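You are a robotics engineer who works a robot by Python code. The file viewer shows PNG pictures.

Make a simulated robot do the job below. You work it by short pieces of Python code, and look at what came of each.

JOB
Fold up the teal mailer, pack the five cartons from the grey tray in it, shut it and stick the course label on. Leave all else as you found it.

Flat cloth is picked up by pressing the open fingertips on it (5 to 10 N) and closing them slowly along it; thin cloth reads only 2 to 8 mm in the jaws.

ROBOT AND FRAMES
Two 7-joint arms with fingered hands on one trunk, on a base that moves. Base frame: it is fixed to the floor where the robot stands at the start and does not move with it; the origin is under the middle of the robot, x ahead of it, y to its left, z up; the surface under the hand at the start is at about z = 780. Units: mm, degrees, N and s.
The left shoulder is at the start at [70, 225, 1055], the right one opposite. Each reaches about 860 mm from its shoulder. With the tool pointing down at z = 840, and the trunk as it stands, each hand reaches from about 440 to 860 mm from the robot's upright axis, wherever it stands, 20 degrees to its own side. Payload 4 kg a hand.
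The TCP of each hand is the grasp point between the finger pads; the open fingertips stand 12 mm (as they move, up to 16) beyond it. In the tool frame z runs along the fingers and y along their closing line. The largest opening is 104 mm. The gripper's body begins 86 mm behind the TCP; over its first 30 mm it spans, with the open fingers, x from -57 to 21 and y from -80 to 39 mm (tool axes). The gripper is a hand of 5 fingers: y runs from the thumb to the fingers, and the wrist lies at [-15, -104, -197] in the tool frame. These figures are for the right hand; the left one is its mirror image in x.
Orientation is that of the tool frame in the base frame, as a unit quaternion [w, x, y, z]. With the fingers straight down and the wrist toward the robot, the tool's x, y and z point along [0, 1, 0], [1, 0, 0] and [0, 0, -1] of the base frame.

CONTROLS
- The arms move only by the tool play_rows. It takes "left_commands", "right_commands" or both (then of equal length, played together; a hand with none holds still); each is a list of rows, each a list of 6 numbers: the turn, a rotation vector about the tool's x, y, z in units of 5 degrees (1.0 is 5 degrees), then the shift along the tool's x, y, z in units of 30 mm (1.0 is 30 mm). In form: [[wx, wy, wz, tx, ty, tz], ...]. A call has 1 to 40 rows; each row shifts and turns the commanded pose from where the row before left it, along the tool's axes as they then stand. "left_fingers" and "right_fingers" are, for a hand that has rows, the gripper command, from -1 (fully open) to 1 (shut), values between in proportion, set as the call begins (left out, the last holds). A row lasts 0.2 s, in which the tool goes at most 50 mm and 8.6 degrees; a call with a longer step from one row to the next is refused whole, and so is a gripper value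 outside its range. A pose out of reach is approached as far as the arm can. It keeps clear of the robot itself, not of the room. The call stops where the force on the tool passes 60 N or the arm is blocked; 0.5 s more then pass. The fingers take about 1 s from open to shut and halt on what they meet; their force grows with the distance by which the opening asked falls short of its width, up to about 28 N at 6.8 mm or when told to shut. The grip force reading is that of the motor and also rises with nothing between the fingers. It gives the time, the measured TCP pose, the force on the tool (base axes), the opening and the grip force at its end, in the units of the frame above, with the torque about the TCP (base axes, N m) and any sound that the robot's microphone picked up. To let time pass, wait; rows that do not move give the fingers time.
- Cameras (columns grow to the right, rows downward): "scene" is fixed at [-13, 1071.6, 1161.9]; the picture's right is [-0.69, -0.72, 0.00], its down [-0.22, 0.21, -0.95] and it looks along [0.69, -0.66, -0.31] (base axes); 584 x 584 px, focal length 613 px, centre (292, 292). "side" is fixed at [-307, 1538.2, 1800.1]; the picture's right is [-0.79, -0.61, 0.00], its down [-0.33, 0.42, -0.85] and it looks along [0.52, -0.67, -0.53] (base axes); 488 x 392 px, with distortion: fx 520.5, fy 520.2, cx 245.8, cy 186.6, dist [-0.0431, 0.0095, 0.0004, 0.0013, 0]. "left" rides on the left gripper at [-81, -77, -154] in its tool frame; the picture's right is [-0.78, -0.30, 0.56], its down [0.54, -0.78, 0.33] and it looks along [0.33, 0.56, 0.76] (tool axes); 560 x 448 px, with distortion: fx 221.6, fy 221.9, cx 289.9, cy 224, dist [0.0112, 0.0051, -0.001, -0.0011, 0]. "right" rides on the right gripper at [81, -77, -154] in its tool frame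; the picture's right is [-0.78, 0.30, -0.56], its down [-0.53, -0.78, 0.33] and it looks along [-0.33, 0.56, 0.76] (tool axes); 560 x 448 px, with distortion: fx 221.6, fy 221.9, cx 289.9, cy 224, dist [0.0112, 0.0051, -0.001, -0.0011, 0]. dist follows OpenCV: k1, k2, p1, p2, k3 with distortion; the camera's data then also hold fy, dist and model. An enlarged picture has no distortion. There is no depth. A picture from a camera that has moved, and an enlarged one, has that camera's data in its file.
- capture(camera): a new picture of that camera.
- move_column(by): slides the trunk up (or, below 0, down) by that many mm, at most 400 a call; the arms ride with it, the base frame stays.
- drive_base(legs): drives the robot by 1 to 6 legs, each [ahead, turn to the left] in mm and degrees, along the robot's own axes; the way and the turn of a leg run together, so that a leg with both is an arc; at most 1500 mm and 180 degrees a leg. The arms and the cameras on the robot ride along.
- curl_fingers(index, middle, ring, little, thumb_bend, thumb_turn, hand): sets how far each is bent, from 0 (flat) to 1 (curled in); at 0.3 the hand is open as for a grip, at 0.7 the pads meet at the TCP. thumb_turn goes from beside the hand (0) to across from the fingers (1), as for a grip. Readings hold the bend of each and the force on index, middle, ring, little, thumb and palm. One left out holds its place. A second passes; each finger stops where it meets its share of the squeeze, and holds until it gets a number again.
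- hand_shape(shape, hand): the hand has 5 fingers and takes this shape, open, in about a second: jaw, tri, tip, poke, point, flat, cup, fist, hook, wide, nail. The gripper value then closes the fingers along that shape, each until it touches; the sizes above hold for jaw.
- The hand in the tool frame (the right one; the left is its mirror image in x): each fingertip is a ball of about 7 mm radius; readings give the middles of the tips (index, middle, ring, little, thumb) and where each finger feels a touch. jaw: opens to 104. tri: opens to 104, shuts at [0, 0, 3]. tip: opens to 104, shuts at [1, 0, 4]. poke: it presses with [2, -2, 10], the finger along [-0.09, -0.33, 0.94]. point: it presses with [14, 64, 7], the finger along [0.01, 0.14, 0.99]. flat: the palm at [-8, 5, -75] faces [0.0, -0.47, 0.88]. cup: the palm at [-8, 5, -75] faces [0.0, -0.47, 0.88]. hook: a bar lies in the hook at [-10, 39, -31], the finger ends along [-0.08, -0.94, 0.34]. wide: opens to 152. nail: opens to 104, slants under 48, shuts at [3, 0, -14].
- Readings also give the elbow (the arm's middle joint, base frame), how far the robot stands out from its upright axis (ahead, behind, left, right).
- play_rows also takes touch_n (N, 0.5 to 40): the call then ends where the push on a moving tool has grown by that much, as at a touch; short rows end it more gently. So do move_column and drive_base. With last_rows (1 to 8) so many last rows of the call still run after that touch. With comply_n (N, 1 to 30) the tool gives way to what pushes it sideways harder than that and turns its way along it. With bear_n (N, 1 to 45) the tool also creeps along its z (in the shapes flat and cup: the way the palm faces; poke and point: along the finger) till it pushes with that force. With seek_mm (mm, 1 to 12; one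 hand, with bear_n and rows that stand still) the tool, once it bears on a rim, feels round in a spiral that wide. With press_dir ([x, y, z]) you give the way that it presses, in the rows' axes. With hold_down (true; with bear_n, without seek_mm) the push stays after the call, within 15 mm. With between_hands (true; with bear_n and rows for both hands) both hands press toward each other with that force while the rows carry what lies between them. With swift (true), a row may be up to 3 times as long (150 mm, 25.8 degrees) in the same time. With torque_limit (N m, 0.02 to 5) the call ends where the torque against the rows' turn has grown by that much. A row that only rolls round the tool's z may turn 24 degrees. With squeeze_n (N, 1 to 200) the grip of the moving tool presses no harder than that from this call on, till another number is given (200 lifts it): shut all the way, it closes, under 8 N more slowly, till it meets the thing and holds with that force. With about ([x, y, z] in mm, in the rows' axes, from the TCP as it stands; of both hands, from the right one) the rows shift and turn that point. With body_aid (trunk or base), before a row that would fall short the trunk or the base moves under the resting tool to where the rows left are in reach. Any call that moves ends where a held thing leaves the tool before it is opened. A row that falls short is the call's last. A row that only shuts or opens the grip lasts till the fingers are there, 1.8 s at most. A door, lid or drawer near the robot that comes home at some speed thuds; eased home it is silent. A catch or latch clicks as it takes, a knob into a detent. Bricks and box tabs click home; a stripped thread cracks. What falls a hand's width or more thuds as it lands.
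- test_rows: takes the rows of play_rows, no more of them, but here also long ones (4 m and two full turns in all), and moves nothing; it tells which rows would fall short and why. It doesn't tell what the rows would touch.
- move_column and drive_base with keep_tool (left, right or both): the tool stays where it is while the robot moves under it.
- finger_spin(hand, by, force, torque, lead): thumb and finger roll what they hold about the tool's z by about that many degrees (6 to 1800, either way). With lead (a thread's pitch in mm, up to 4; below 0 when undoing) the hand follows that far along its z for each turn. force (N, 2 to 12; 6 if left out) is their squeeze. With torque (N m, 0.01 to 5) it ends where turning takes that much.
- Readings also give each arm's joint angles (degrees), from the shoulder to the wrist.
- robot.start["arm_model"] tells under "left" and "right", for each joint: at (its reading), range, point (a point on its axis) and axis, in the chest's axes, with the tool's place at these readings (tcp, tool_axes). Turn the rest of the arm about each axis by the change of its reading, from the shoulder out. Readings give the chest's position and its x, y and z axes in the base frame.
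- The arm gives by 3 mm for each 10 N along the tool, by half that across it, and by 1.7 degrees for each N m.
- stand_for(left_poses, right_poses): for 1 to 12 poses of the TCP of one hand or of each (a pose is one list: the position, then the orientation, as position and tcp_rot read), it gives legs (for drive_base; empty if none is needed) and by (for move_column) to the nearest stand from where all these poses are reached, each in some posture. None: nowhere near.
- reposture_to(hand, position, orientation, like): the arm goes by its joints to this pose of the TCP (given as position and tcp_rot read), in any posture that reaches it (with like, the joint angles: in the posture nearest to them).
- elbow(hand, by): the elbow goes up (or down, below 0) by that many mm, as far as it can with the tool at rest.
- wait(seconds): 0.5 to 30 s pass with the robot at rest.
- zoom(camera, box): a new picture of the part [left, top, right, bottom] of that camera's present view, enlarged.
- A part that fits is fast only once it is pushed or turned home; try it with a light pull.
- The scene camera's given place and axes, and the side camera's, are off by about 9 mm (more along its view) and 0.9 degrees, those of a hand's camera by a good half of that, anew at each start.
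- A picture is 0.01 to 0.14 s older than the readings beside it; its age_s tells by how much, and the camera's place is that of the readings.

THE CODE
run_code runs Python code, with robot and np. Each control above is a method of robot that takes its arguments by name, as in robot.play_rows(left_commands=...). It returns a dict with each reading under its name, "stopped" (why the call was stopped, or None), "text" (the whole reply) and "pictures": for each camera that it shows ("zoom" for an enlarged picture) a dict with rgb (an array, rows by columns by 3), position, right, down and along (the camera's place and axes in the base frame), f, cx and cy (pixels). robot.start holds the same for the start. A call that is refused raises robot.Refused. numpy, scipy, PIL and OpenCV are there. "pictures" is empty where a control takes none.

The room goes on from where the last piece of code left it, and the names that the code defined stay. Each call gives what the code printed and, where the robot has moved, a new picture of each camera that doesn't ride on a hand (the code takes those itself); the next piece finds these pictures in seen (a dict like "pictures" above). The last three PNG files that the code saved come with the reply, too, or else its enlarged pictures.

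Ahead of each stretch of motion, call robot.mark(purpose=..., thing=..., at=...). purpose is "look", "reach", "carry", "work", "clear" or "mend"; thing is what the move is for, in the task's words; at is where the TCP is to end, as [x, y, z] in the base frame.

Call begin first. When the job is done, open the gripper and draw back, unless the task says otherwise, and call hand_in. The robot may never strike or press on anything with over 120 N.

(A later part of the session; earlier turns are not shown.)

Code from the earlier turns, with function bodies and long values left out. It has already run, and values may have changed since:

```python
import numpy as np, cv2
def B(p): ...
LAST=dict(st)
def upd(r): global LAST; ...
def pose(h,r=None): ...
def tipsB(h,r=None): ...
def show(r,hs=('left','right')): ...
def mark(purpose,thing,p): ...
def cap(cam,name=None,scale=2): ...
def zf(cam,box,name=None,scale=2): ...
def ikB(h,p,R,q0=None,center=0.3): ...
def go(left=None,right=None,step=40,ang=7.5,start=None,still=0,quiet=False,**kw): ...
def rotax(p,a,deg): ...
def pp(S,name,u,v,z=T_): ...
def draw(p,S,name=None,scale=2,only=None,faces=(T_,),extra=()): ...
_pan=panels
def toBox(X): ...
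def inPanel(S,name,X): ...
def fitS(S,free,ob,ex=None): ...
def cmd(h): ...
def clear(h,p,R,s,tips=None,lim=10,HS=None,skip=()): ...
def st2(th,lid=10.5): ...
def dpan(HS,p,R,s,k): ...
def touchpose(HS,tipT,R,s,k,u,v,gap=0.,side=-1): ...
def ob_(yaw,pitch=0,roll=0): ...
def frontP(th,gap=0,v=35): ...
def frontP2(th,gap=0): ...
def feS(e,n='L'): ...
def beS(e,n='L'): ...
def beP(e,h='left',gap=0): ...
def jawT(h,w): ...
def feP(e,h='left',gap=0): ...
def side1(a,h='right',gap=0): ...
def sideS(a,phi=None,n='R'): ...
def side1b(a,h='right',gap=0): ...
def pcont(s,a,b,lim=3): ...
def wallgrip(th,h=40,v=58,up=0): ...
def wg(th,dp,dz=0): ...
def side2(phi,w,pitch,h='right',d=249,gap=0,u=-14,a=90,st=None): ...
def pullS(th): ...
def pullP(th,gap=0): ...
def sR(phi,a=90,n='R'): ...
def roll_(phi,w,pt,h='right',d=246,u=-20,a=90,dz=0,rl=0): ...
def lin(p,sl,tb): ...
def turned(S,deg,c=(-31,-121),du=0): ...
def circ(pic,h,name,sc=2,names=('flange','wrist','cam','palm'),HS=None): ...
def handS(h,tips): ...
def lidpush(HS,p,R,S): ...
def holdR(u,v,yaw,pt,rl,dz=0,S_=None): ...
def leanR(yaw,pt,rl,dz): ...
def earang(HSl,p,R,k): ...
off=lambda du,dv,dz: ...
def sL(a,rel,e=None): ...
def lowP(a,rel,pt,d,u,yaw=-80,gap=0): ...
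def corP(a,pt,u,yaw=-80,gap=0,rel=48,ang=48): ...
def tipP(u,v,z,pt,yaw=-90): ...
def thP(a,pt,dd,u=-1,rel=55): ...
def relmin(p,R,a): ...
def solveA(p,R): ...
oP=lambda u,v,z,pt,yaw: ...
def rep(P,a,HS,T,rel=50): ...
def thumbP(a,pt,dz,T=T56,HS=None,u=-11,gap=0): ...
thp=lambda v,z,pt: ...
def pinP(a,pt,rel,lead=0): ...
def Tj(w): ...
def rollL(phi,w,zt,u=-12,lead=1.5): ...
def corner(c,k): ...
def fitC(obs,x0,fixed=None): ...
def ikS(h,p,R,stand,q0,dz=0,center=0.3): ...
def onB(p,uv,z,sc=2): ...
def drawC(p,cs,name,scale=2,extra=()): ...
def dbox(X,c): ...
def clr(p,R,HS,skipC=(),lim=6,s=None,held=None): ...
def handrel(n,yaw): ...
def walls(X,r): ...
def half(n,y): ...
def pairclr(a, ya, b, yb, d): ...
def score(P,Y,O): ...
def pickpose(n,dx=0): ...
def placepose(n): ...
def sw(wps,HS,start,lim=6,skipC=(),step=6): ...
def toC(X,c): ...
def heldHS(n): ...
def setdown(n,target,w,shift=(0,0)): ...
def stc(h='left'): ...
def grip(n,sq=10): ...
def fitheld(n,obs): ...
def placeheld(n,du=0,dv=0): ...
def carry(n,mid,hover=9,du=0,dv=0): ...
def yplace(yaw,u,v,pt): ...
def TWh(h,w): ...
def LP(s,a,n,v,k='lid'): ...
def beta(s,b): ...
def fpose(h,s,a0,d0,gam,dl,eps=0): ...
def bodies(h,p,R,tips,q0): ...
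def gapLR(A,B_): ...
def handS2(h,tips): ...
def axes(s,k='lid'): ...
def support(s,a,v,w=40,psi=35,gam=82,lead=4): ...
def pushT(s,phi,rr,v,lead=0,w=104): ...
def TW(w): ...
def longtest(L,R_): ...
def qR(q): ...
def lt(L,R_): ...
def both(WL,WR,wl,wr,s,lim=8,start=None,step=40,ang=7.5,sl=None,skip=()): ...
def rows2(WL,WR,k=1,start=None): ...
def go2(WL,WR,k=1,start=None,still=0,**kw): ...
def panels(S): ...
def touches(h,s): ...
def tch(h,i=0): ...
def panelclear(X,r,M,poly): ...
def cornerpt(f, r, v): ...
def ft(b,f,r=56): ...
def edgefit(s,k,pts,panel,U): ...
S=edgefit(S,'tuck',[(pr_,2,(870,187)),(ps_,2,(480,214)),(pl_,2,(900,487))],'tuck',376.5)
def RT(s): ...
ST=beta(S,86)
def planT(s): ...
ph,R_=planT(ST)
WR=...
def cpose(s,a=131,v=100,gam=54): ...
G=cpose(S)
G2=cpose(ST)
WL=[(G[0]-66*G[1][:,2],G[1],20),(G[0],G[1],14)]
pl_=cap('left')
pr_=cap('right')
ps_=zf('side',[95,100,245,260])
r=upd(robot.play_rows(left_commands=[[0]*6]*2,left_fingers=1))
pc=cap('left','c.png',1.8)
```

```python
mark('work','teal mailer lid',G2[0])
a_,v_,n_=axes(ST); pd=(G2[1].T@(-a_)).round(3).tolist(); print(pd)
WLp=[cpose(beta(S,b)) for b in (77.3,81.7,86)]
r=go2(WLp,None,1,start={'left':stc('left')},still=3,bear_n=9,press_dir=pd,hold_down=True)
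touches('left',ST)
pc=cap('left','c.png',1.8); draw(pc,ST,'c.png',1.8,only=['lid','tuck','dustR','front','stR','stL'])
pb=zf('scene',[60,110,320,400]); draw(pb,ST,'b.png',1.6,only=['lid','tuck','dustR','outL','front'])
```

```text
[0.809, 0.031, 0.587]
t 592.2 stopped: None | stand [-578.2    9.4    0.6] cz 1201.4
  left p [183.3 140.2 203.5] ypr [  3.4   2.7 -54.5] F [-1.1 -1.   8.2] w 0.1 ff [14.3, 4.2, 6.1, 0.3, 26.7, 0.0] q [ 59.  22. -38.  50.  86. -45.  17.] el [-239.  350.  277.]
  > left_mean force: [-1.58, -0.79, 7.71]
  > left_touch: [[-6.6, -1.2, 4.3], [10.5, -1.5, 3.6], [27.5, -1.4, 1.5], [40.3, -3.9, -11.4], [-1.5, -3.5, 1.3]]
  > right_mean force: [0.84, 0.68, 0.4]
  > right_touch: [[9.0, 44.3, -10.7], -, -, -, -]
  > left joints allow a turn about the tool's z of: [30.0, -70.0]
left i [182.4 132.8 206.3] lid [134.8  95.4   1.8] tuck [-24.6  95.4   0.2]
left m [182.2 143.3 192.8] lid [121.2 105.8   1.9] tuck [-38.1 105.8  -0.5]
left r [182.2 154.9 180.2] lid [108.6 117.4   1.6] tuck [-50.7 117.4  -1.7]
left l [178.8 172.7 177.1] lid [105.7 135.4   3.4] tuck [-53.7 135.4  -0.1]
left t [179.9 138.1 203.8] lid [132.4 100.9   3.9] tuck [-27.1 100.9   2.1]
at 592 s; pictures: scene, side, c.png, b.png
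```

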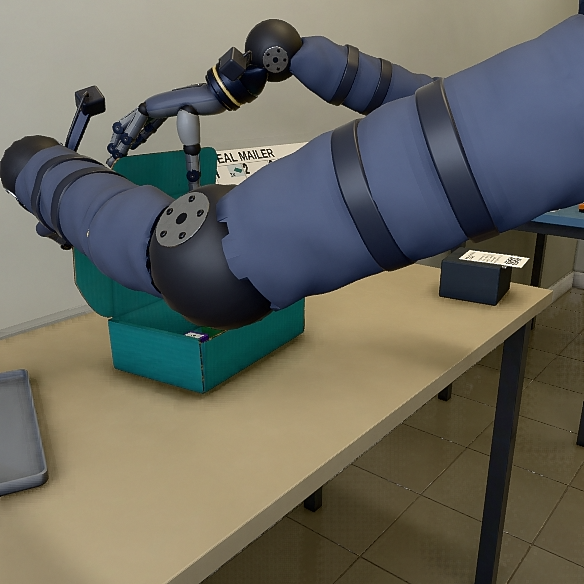

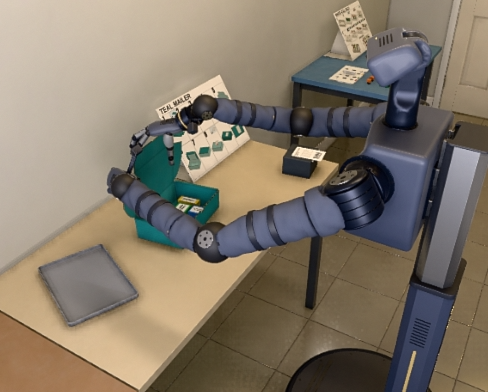

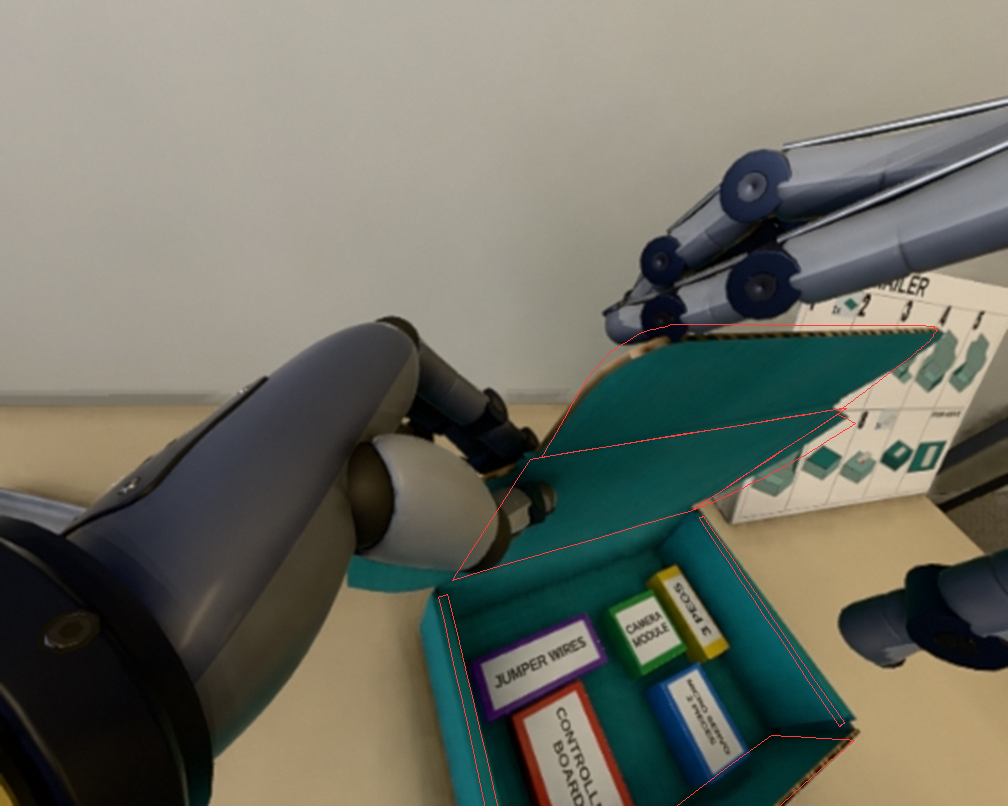

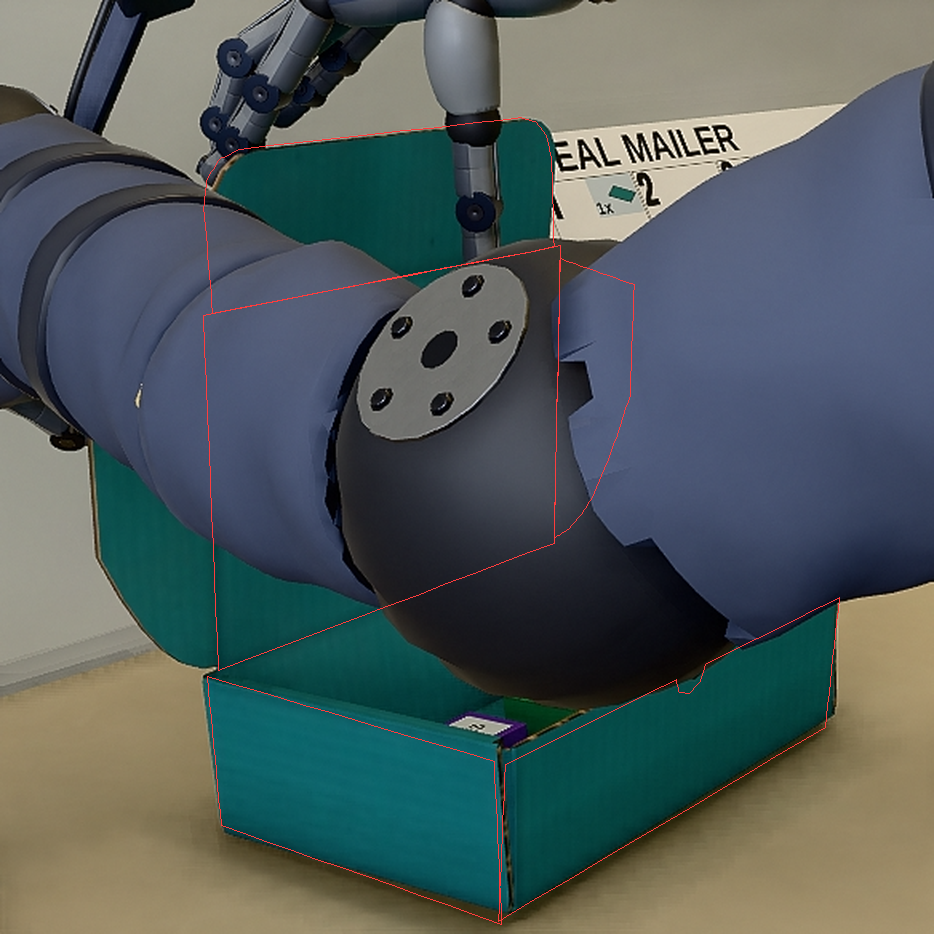

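```python
mark('work','tuck flap of the teal mailer',R_[5][0])
r=go2(None,R_[1:6],2,still=1)
show(r,['left']); S60={**ST,'tuck':55}
touches('right',S60); touches('left',S60)
pc=cap('left'); draw(pc,S60,'c.png',1.8,only=['lid','tuck','dustR','front','stR','stL'])
pb=zf('scene',[60,110,320,400]); draw(pb,S60,'b.png',1.6,only=['lid','tuck','dustR','outL','front'])
```

```text
t 594.9 stopped: None | stand [-578.2    9.4    0.6] cz 1203.5
  right p [ 93.4  90.7 241.6] ypr [29.8 18.2 -0.1] F [3.4 1.  4.4] w 101.7 ff [5.7, 0.0, 0.0, 0.1, 0.1, 0.0] q [ 67.   9. -61.  79.  34. -60.  34.] el [-203. -253.  306.]
  > left_touch: [[-5.8, -3.6, 3.4], [11.0, -0.8, 4.0], [27.4, 0.4, 2.2], [42.1, -2.1, -11.0], [0.6, -5.7, 1.6]]
  > right_touch: [[6.9, 55.6, 5.6], -, -, -, -]
  > right joints allow a turn about the tool's z of: [90.0, -80.0]
t 594.9 stopped: None | stand [-578.2    9.4    0.6] cz 1203.5
  left p [184.4 139.9 194. ] ypr [  3.3   3.1 -54.1] F [-4.9 -1.   5.1] w 0.1 ff [10.1, 4.1, 10.1, 2.4, 30.1, 0.0] q [ 58.  22. -38.  49.  86. -44.  15.] el [-241.  347.  274.]
  > left_touch: [[-5.8, -3.6, 3.4], [11.0, -0.8, 4.0], [27.4, 0.4, 2.2], [42.1, -2.1, -11.0], [0.6, -5.7, 1.6]]
  > right_touch: [[6.9, 55.6, 5.6], -, -, -, -]
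  > right joints allow a turn about the tool's z of: [90.0, -80.0]
right i [137.4 123.8 253.6] lid [185.1  91.   44.1] tuck [51.  91.   4.1]
left i [181.  133.5 196.5] lid [125.1  96.2   3.8] tuck [-16.5  96.2  30.2]
left m [184.  143.1 182.7] lid [111.1 105.4   0.8] tuck [-27.  105.4  40. ]
left r [185.3 154.2 170.6] lid [ 98.8 116.4  -0.7] tuck [-35.3 116.4  49.2]
left l [181.9 173.4 166.3] lid [ 94.6 135.8   1. ] tuck [-36.3 135.8  53.5]
left t [178.9 138.6 192.3] lid [121.  101.5   5.7] tuck [-17.3 101.5  34.7]
at 595 s; pictures: scene, side, c.png, b.png
```

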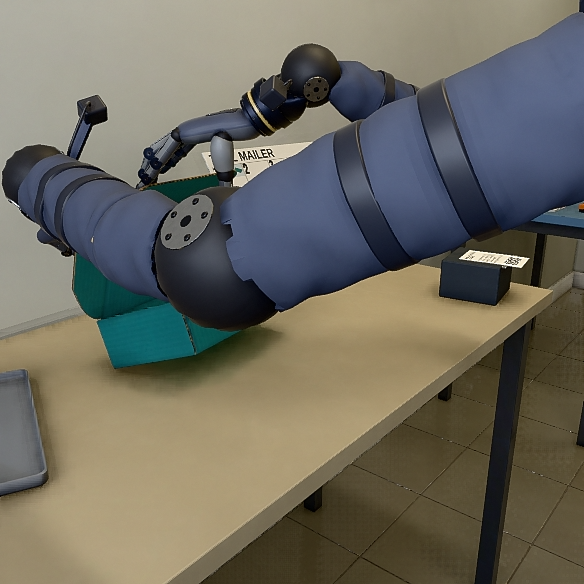

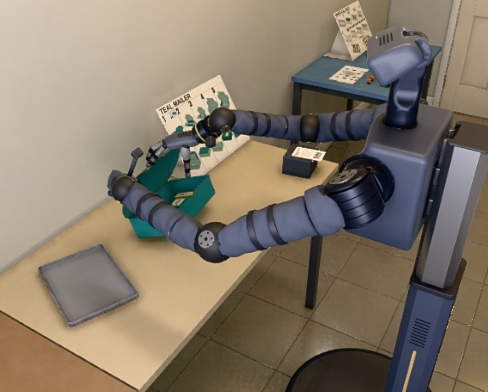

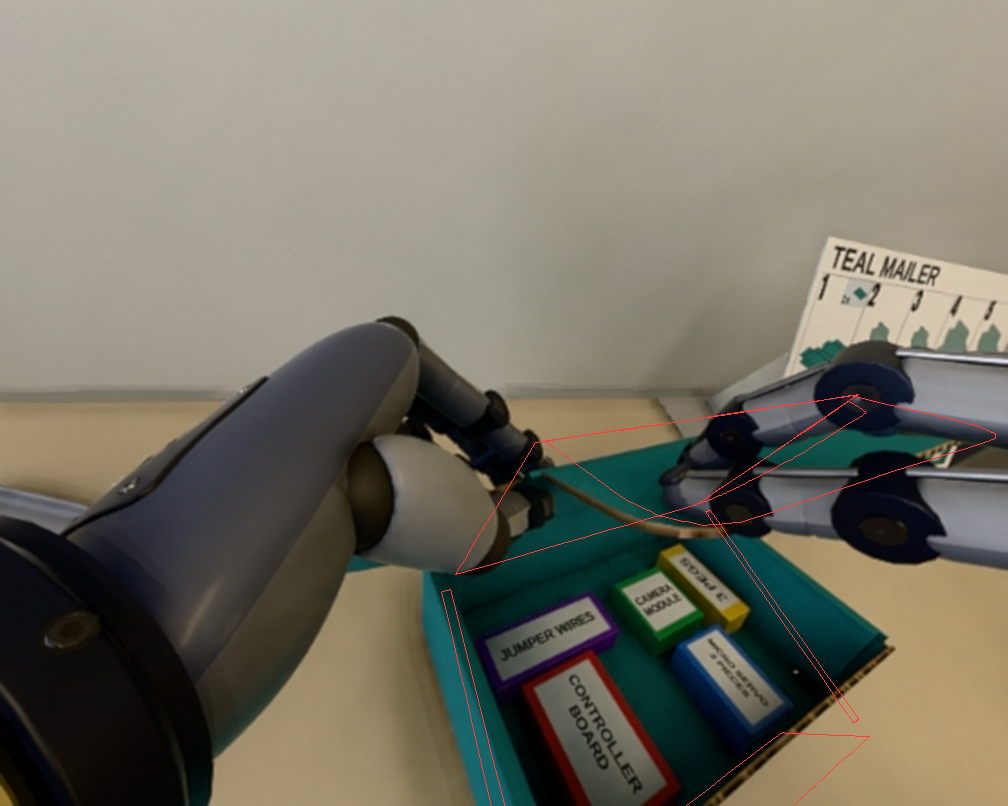

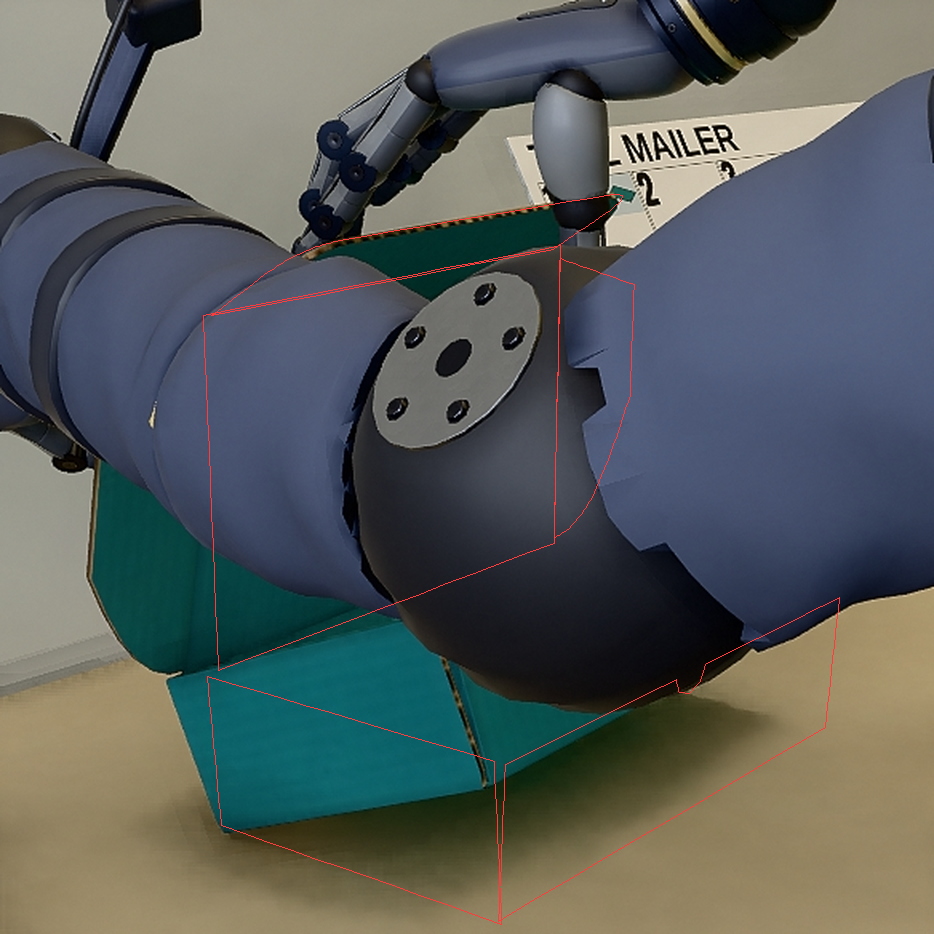

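```python
def panels(S):
    out=_pan(S); t=S.get('tip',0.)
    if t==0: return out
    M0=out['base'][0]
    Q=rotax((-82.7,0,0),(0,-1,0),t) if t>0 else rotax((82.7,0,0),(0,1,0),-t)
    M=M0@Q@np.linalg.inv(M0)
    return {k:(M@a,b) for k,(a,b) in out.items()}
print('cmd left',cmd('left')[0],'last',pose('left')[0])
pc=cap('left'); pr=cap('right'); pb=zf('scene',[60,110,320,400]); pa=zf('side',[95,100,245,260])
print('left cam pos now',B(pc['position']), 'expected from LAST', pose('left')[0]+pose('left')[1]@np.array([-81,-77,-154]))
S1={**S,'tip':-19,'lid':180-S['back']-76-19,'tuck':48}
draw(pb,S1,'b.png',1.6,only=['lid','tuck','dustR','dustL','outL','front']); draw(pa,S1,'a.png',1.6,only=['lid','tuck','dustR','dustL','outL','front','stR']); draw(pr,S1,'c.png',1.8,only=['lid','tuck','dustR','dustL','stL','front','stR'])
```

```text
cmd left [186.2 141.  188.3] last [184.4 139.9 194. ]
left cam pos now [101.2 213.1 340.2] expected from LAST [ 94.8 212.  345.5]
at 595 s; pictures: scene, side, b.png, a.png, c.png
```

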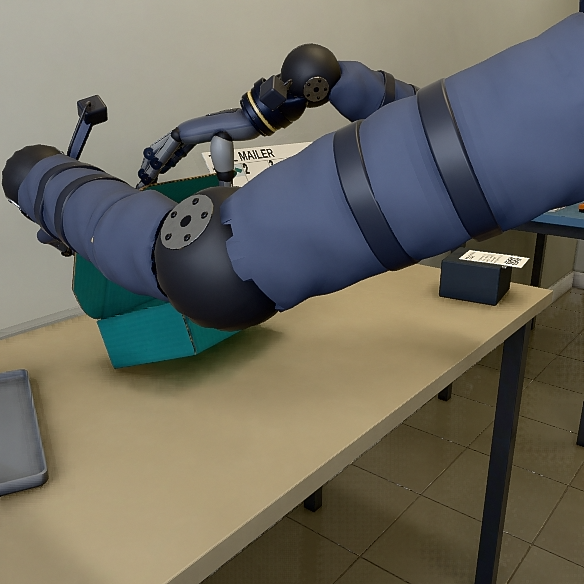

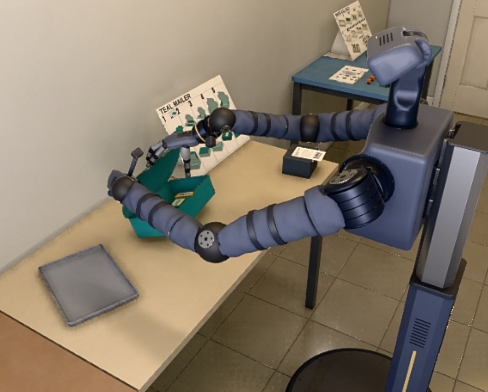

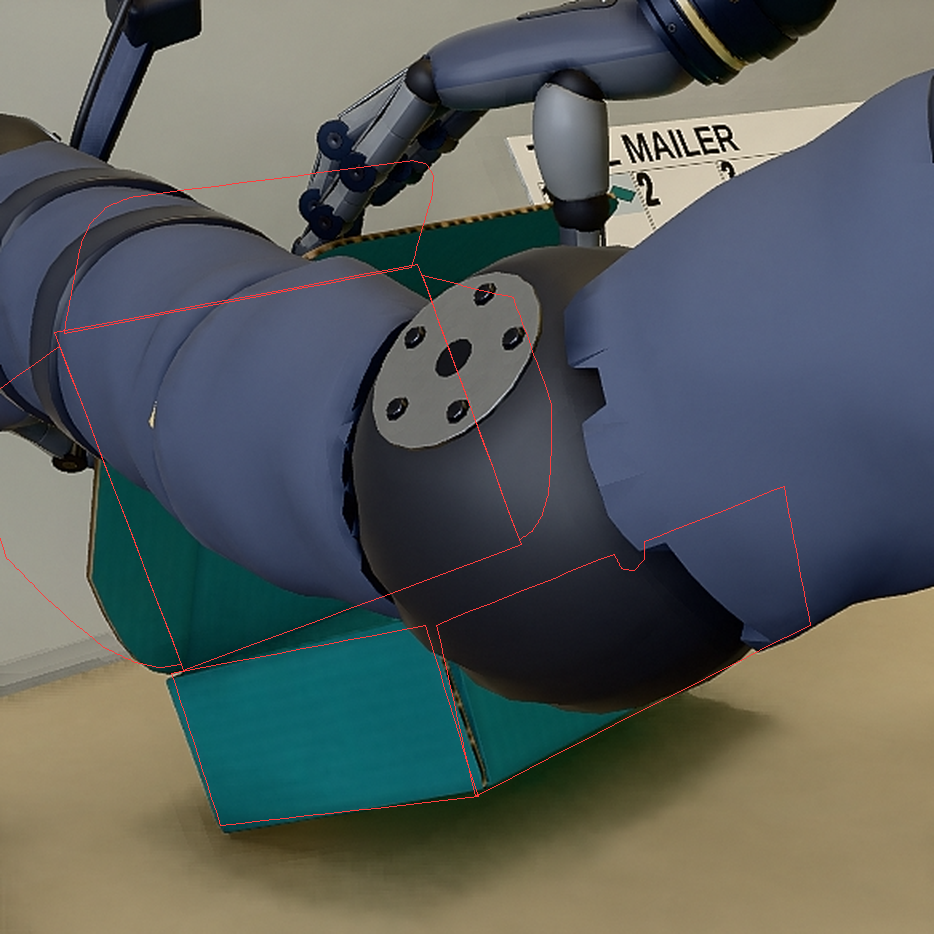

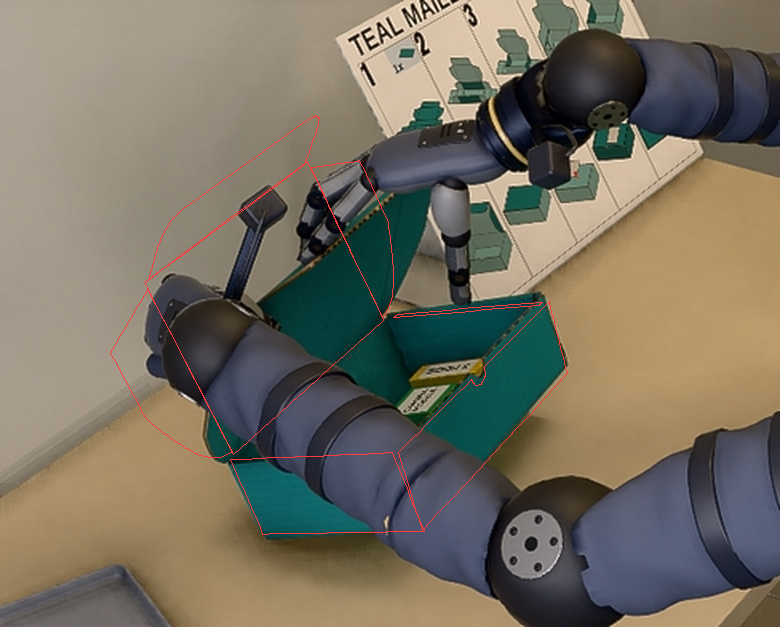

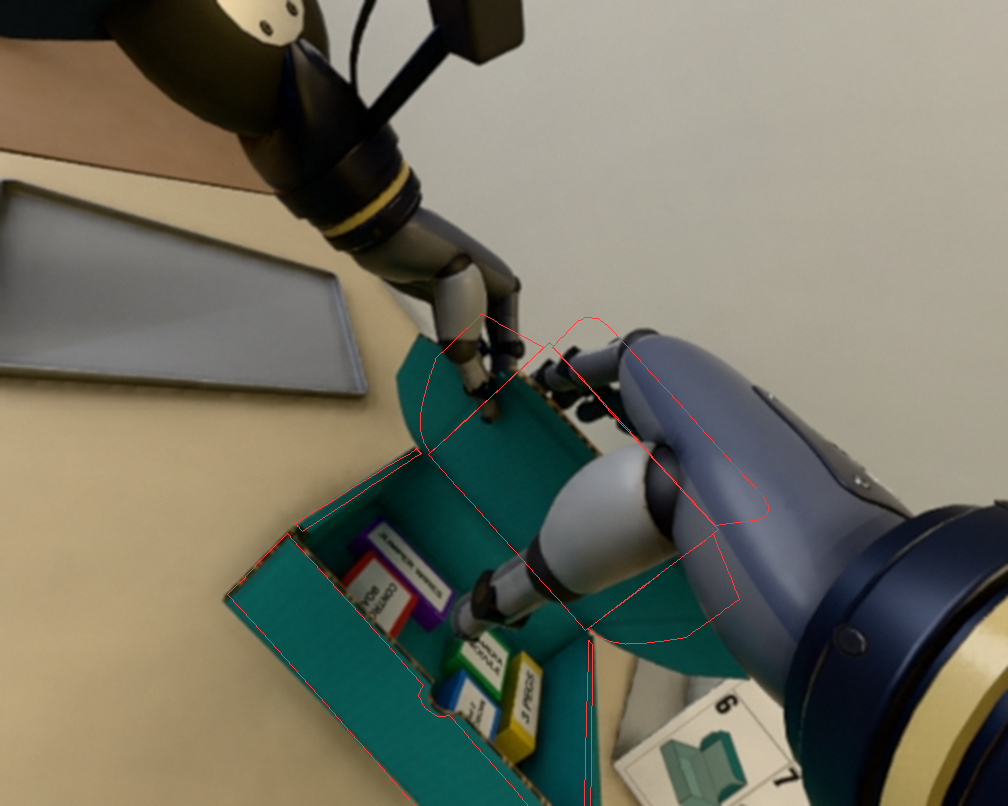

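```python
S1={**S,'tip':-19.5,'lid':38,'tuck':48}
tl=[tch('left',i) for i in (0,1,2,4)]; tr=tch('right',0)
def ex(s):
    o=[inPanel(s,'lid',t)[2]-1.4-(1.4 if i==3 else -1.4) for i,t in enumerate(tl)]
    o.append(inPanel(s,'tuck',tr)[2]+0.5)
    return np.array(o)
P=panels(S1)
print([ (k,np.round(P[k][1]).tolist()) for k in ('front','outL','stR','lid')])
print(B(pc['position']),B(pr['position']))
S1=fitS(S1,['lid','tuck'],[],ex)
draw(pb,S1,'b.png',1.6,only=['lid','tuck','dustR','dustL','outL','front']); draw(pc,S1,'a.png',1.8,only=['lid','tuck','dustR','dustL','stL','front','stR']); draw(pr,S1,'c.png',1.8,only=['lid','tuck','dustR','dustL','stL','front','stR'])
touches('left',S1); touches('right',S1)
```

```text
[('front', [[-82.0, -123.0], [-152.0, -123.0], [-152.0, -11.0], [-145.0, -8.0], [-142.0, 0.0], [-145.0, 8.0], [-152.0, 11.0], [-152.0, 123.0], [-82.0, 123.0]]), ('outL', [[-83.0, 126.0], [-83.0, 197.0], [83.0, 197.0], [83.0, 126.0]]), ('stR', [[-79.0, -197.0], [-79.0, -203.0], [79.0, -203.0], [79.0, -197.0]]), ('lid', [[152.0, -114.0], [312.0, -114.0], [312.0, 114.0], [152.0, 114.0]])]
[101.2 213.1 340.2] [-53.4 101.3 364.7]
{'lid': 41.14, 'tuck': 32.25} res [] [-0.2 -0.2  0.9 -0.3 -0. ]
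left i [181.  133.5 196.5] lid [135.3  96.2  -1.6] tuck [-21.1  96.2  11.4]
left m [184.  143.1 182.7] lid [121.  105.4  -1.6] tuck [-33.3 105.4  19.1]
left r [185.3 154.2 170.6] lid [108.7 116.4  -0.5] tuck [-43.1 116.4  26.6]
left l [181.9 173.4 166.3] lid [105.  135.8   2. ] tuck [-44.9 135.8  30.7]
left t [178.9 138.6 192.3] lid [131.7 101.5   1.1] tuck [-22.7 101.5  15.6]
right i [137.4 123.8 253.6] lid [202.6  91.   25.1] tuck [50.  91.  -1.9]
at 595 s; pictures: b.png, a.png, c.png
```

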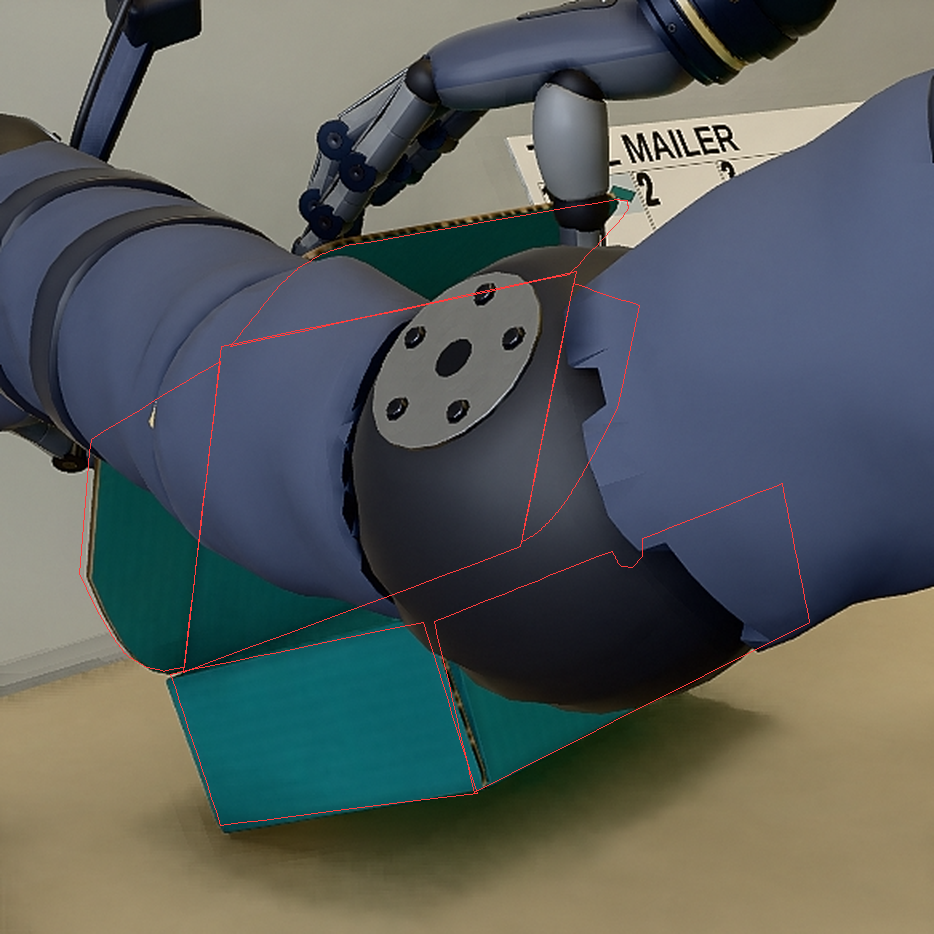

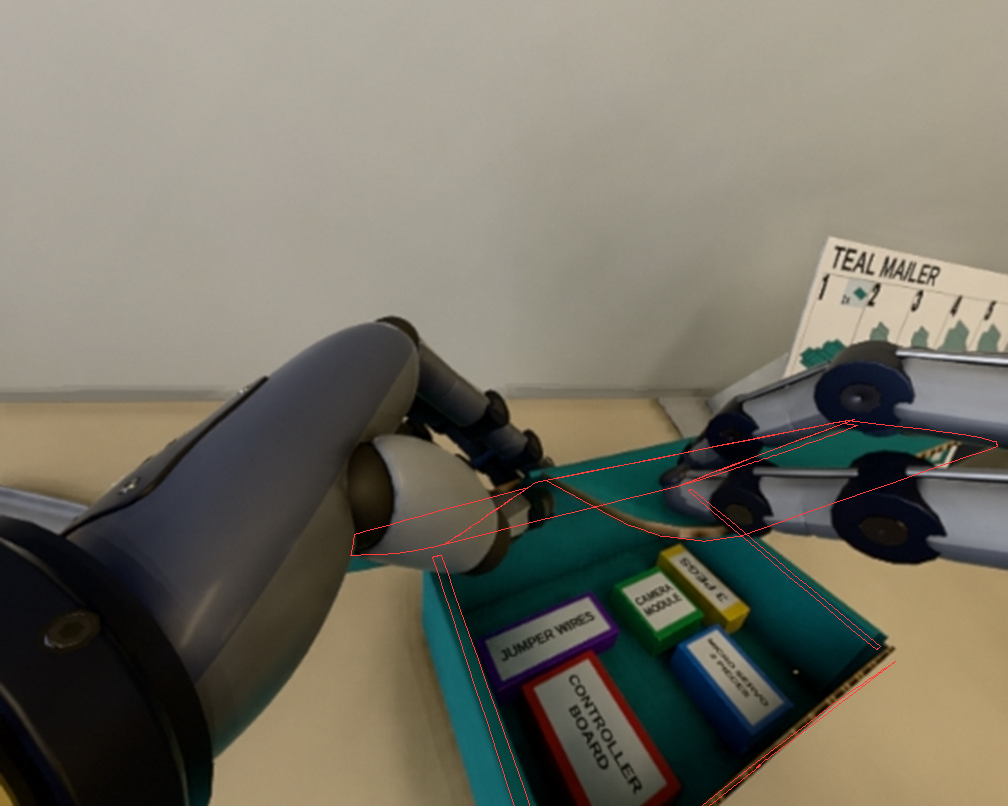

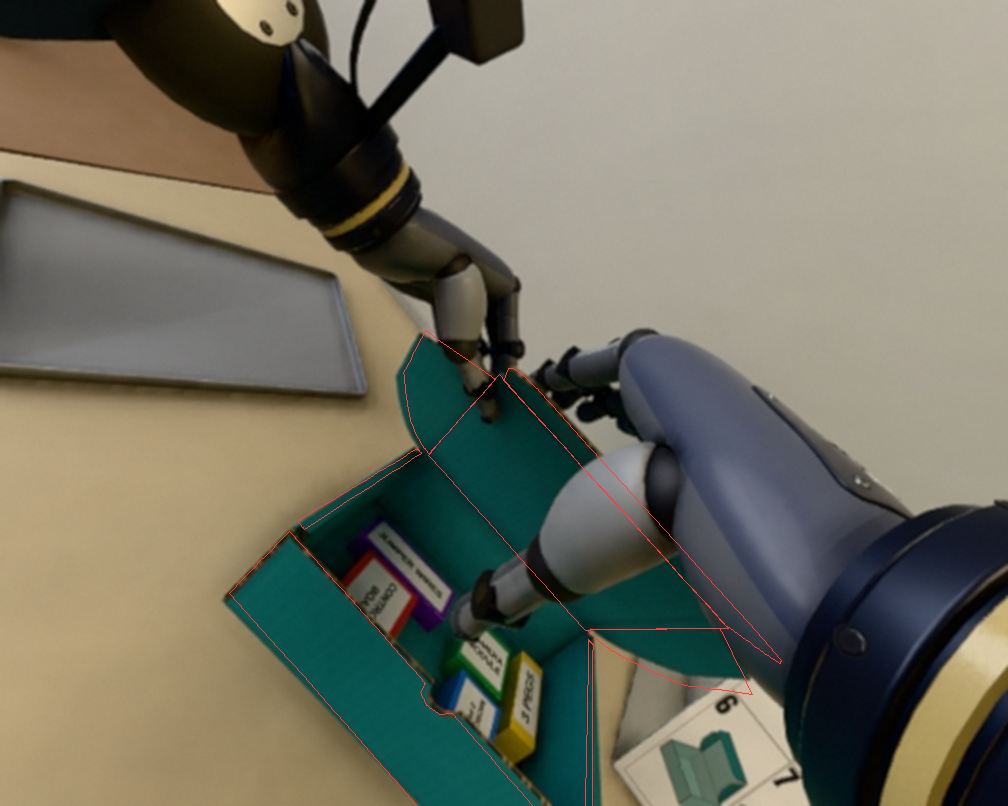

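```python
raw=robot.capture(camera='left')['pictures']['left']; print('raw cam',B(raw['position']),'exp',pose('left')[0]+pose('left')[1]@np.array([-81,-77,-154]))
HL=handS('left',LAST['left_fingertips'])
ph1=[44,56,68,80,92,102,110]
R1=[pushT(S1,p,np.interp(p,[32,108],[51,50]),91,lead=np.interp(p,[32,60,110],[6,6,4])) for p in ph1]
q=np.array(LAST['right_joint angles'])
for p,x in zip(ph1,R1):
    s={**S1,'tuck':p}
    print(p,x[0].round(),'R',clear('right',*x,s,HS=handS2('right',TWh('right',104)),lim=10),'| L',{k:v for k,v in clear('left',*pose('left'),s,HS=HL,lim=10).items() if 'tuck' in k})
    bl=bodies('left',*pose('left'),LAST['left_fingertips'],np.array(LAST['left_joint angles'])); br=bodies('right',*x,TWh('right',104),q); q=br[3]; print('   gap',gapLR(bl,br),q.round())
```

```text
raw cam [ 93.9 212.9 345.6] exp [ 94.8 212.  345.5]
44 [ 84.  89. 231.] R {'iT>tuck': -6.0, 'mT>tuck': -3.3, 'i3>tuck': -1.2, 'm3>tuck': 3.2, 'rT>tuck': 3.6, 'i2>tuck': 4.7, 'r3>tuck': 9.6} | L {'t2>tuck': 6.9}
   gap (47, 't2', 'iT') [ 67.  11. -63.  81.  33. -60.  36.]
56 [ 80.  89. 221.] R {'iT>tuck': -6.0, 'mT>tuck': -4.7, 'i3>tuck': -0.3, 'rT>tuck': 1.2, 'm3>tuck': 2.1, 'i2>tuck': 7.0, 'r3>tuck': 7.7} | L {'t2>tuck': 6.9}
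   gap (45, 't2', 'iT') [ 66.  11. -64.  82.  32. -59.  37.]
68 [ 77.  89. 211.] R {'mT>tuck': -5.9, 'iT>tuck': -5.7, 'rT>tuck': -1.1, 'i3>tuck': 0.6, 'm3>tuck': 0.9, 'r3>tuck': 5.6, 'i2>tuck': 8.9} | L {'t2>tuck': 6.8}
   gap (44, 't2', 'iT') [ 66.  12. -66.  83.  32. -58.  38.]
80 [ 77.  89. 201.] R {'mT>tuck': -6.9, 'iT>tuck': -5.2, 'rT>tuck': -3.6, 'm3>tuck': -0.3, 'i3>tuck': 1.4, 'r3>tuck': 3.1, 'm2>tuck': 8.8} | L {'t2>tuck': 6.5}
   gap (41, 't2', 'iT') [ 65.  12. -67.  82.  31. -57.  39.]
92 [ 78.  89. 191.] R {'mT>tuck': -7.9, 'rT>tuck': -6.0, 'iT>tuck': -4.7, 'm3>tuck': -1.8, 'r3>tuck': 0.3, 'i3>tuck': 1.9, 'm2>tuck': 6.8, 'r2>tuck': 9.4} | L {'t2>tuck': 5.7}
   gap (38, 't2', 'iT') [ 65.  12. -68.  82.  31. -56.  39.]
102 [ 81.  89. 184.] R {'mT>tuck': -8.2, 'rT>tuck': -8.1, 'iT>tuck': -4.3, 'm3>tuck': -3.1, 'r3>tuck': -2.2, 'i3>tuck': 2.1, 'm2>tuck': 4.7, 'r2>tuck': 6.3, 'lT>tuck': 7.9} | L {'t2>tuck': 4.7}
   gap (34, 'tT', 'mT') [ 65.  12. -68.  80.  30. -55.  40.]
110 [ 84.  89. 178.] R {'mT>tuck': -7.8, 'rT>tuck': -7.2, 'r3>tuck': -4.3, 'm3>tuck': -4.2, 'iT>tuck': -4.0, 'i3>tuck': 2.1, 'm2>tuck': 2.8, 'r2>tuck': 3.7, 'lT>tuck': 5.3} | L {'t2>tuck': 3.8}
   gap (31, 'tT', 'mT') [ 64.  12. -69.  79.  30. -53.  39.]
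at 595 s; pictures: none, as the robot has not moved
```

```python
mark('work','tuck flap of the teal mailer',R1[5][0])
a=rows2(None,R1[:6],2,{'right':stc('right')})
n=len(a['right_commands']); up=(pose('left')[1].T@np.array([0,0,1.]))/30
a['left_commands']=[[0,0,0]+(up*1.0).tolist()]+[[0]*6]*(n-1)
print(robot.test_rows(**a)['text'][:60])
r=upd(robot.play_rows(**a)); show(r)
tl=[tch('left',i) for i in (0,1,2,4)]
S2={**S1,'tuck':98}
touches('left',S2); touches('right',S2)
pc=cap('left'); pr=cap('right'); pb=zf('scene',[60,110,320,400])
draw(pb,S2,'b.png',1.6,only=['lid','tuck','dustR','dustL','outL','front']); draw(pc,S2,'a.png',1.8,only=['lid','tuck','dustR','dustL','stL','front','stR']); draw(pr,S2,'c.png',1.8,only=['lid','tuck','dustR','dustL','stL','front','stR'])
```

```text
every row is in reach
left fingertips at the last pose, as n
t 597.8 stopped: None | stand [-578.2    9.4    0.6] cz 1203.5
  left p [185.5 141.1 193.4] ypr [  3.4   3.1 -54.2] F [ 0.5 -1.2  4.8] w 0.1 ff [13.2, 3.9, 8.6, 2.9, 26.5, 0.1] q [ 58.  22. -38.  49.  86. -44.  15.] el [-240.  344.  275.]
  right p [ 80.2  90.2 187.8] ypr [30.  18.4 -0.1] F [-1.3  0.1  4.2] w 101.9 ff [0.0, 4.5, 0.0, 0.1, 0.0, 0.0] q [ 61.  11. -63.  82.  28. -57.  36.] el [-217. -258.  274.]
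  > left_touch: [[-4.4, -1.8, 4.5], [10.8, -0.2, 3.4], [28.3, 0.6, 1.8], [41.4, -3.0, -12.6], [-0.7, -5.5, 2.5]]
  > right_touch: [-, [-14.5, 60.6, 11.8], -, -, -]
  > left joints allow a turn about the tool's z of: [30.0, -70.0]
  > right joints allow a turn about the tool's z of: [80.0, -90.0]
left i [184.  134.8 194.2] lid [132.3  97.2  -4. ] tuck [-0.2 97.2 27.3]
left m [185.7 144.7 182.7] lid [120.4 106.9  -3.3] tuck [  2.1 106.9  38.9]
left r [186.5 156.3 169.5] lid [107.2 118.4  -1.6] tuck [  5.7 118.4  51.8]
left l [181.9 175.4 167.1] lid [105.7 137.8   1.6] tuck [  9.1 137.8  52.9]
left t [180.2 138.4 192.2] lid [131.3 101.2  -0.1] tuck [  3.8 101.2  27.7]
right m [140.5 108.2 195.8] lid [146.6  75.2  39.7] tuck [41.1 75.2  7. ]
at 598 s; pictures: scene, side, b.png, a.png, c.png
```

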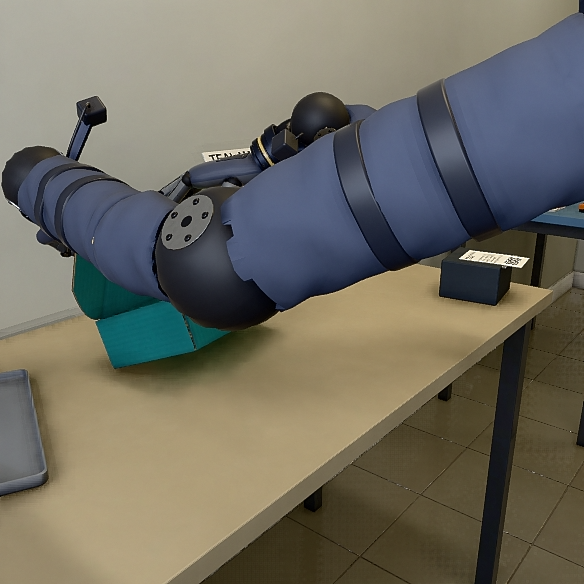

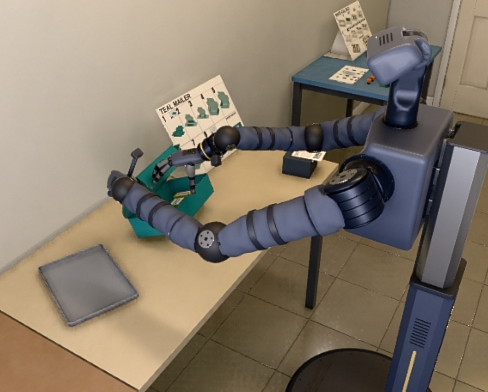

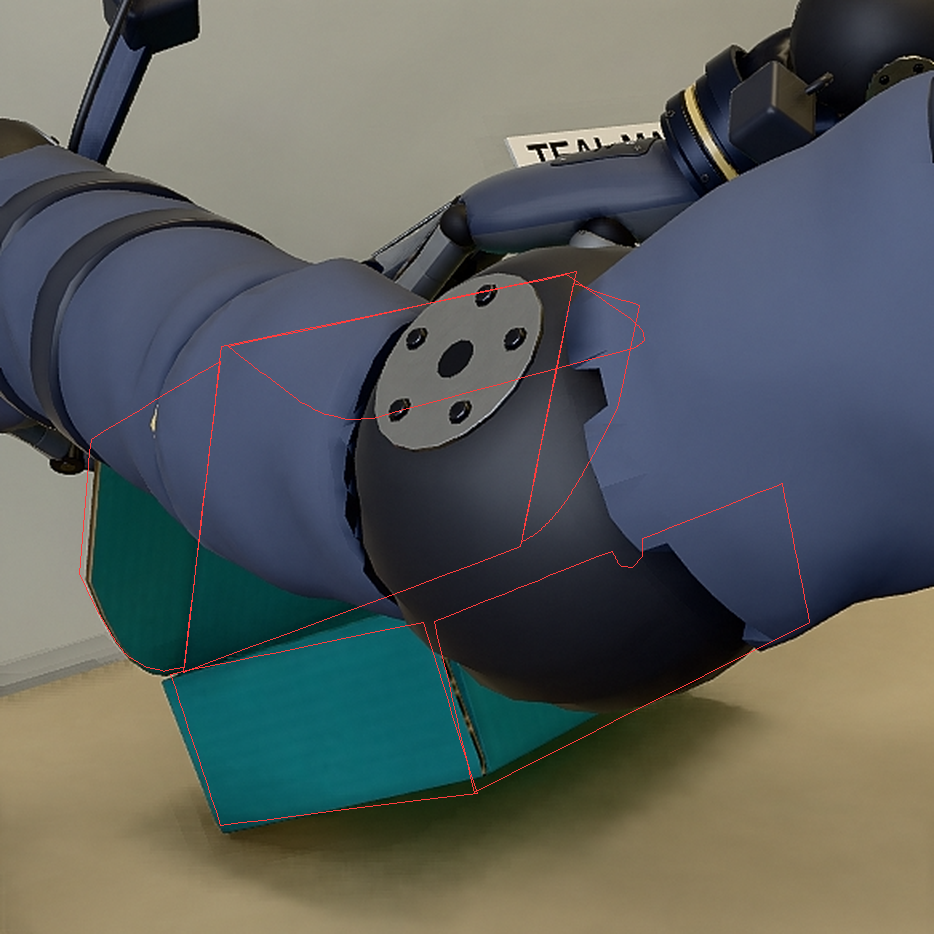

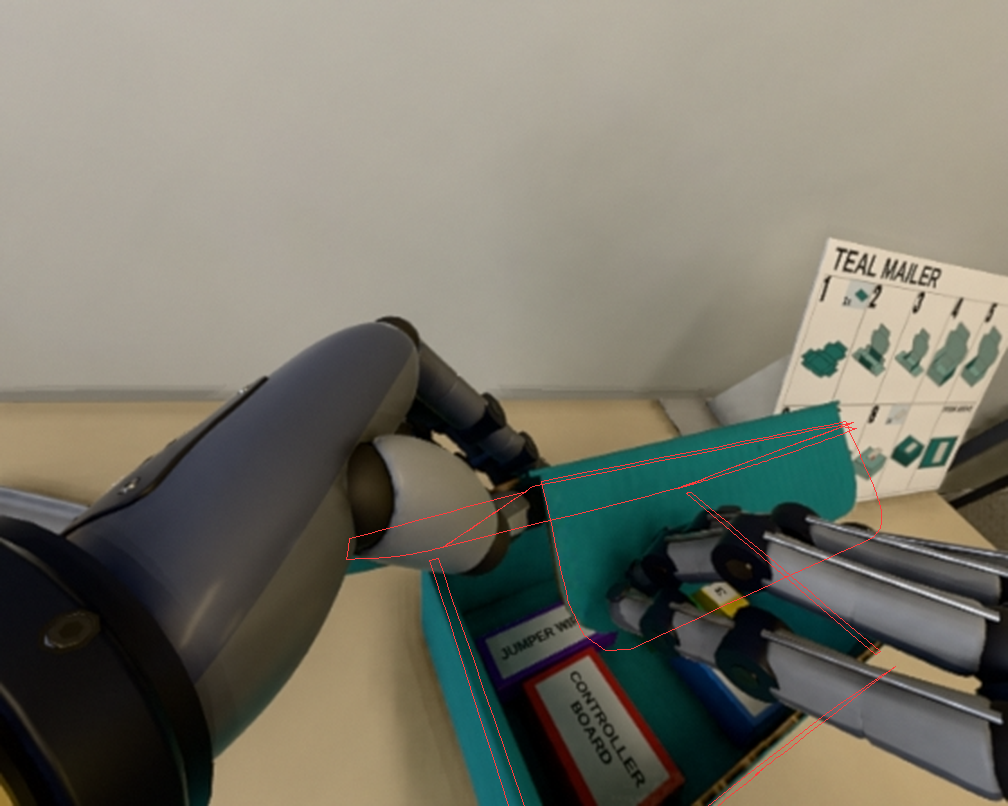

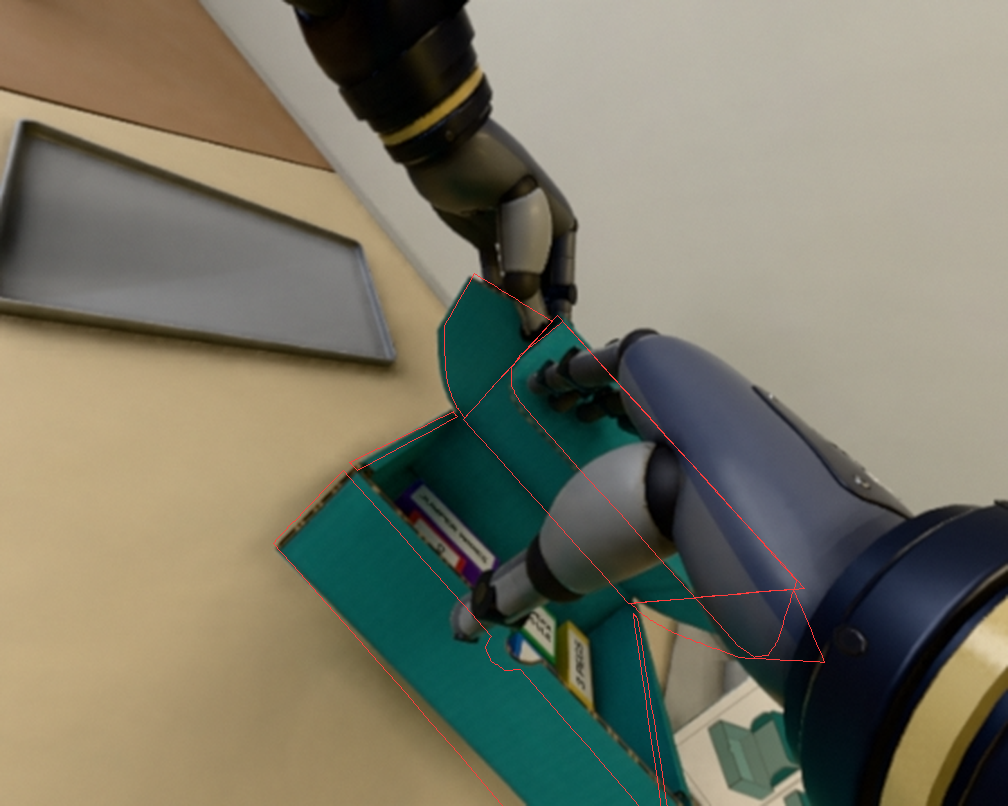

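```python
tl=[tch('left',i) for i in (0,1,2,4)]; tr=tch('right',1)
def ex(s):
    o=[inPanel(s,'lid',t)[2]-1.4-(1.4 if i==3 else -1.4) for i,t in enumerate(tl)]
    o.append(inPanel(s,'tuck',tr)[2]+0.5); return np.array(o)
Pp=panels(S)
ob=[(pb,1.6,(222,832),'outL',83,126,0),(pb,1.6,(163,682),'outL',83,197,0),(pb,1.6,(480,775),'outL',-83,126,0),(pr,1.8,(276,546),'outL',-83,126,0),(pr,1.8,(455,409),'outL',83,197,0),(pc,1.8,(838,403),'lid',311.5,-114.5,0)]
S2=fitS({**S1,'tip':-22,'tuck':105},['u','v','yaw','tip','lid','tuck'],ob,ex)
touches('left',S2)
print('flap outline',np.round(np.array(panels(S)['dustL'][1])-[152.2,114.5],1).tolist())
print('wall top z',[pp(S,'stL',u,200,z)[2].round(1) for u,z in((79,0),(79,2.8))],'hinge',toBox(LP(S,0,0,0)).round(1))
```

```text
{'u': 118.55, 'v': 26.62, 'yaw': 8.23, 'tip': -21.86, 'lid': 42.79, 'tuck': 107.35} res [2.  1.5 1.4 0.5 1.2 1.9] [-0.3 -0.1  1.   0.6  0. ]
left i [184.  134.8 194.2] lid [133.8  97.7  -1.7] tuck [ 6.  97.7 24.8]
left m [185.7 144.7 182.7] lid [121.8 107.3  -1.5] tuck [  9.7 107.3  36.2]
left r [186.5 156.3 169.5] lid [108.5 118.6  -0.4] tuck [ 14.8 118.6  48.6]
left l [181.9 175.4 167.1] lid [106.7 138.2   2. ] tuck [ 17.6 138.2  49.7]
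left t [180.2 138.4 192.2] lid [132.7 101.8   2. ] tuck [  9.8 101.8  24.8]
flap outline [[2.8, 0.0], [4.8, 11.5], [10.8, 22.5], [20.8, 33.5], [33.8, 42.5], [50.8, 52.5], [69.8, 62.0], [130.8, 62.0], [152.8, 0.0]]
wall top z [np.float64(74.3), np.float64(71.5)] hinge [88.  0. 72.]
at 598 s; pictures: none, as the robot has not moved
```

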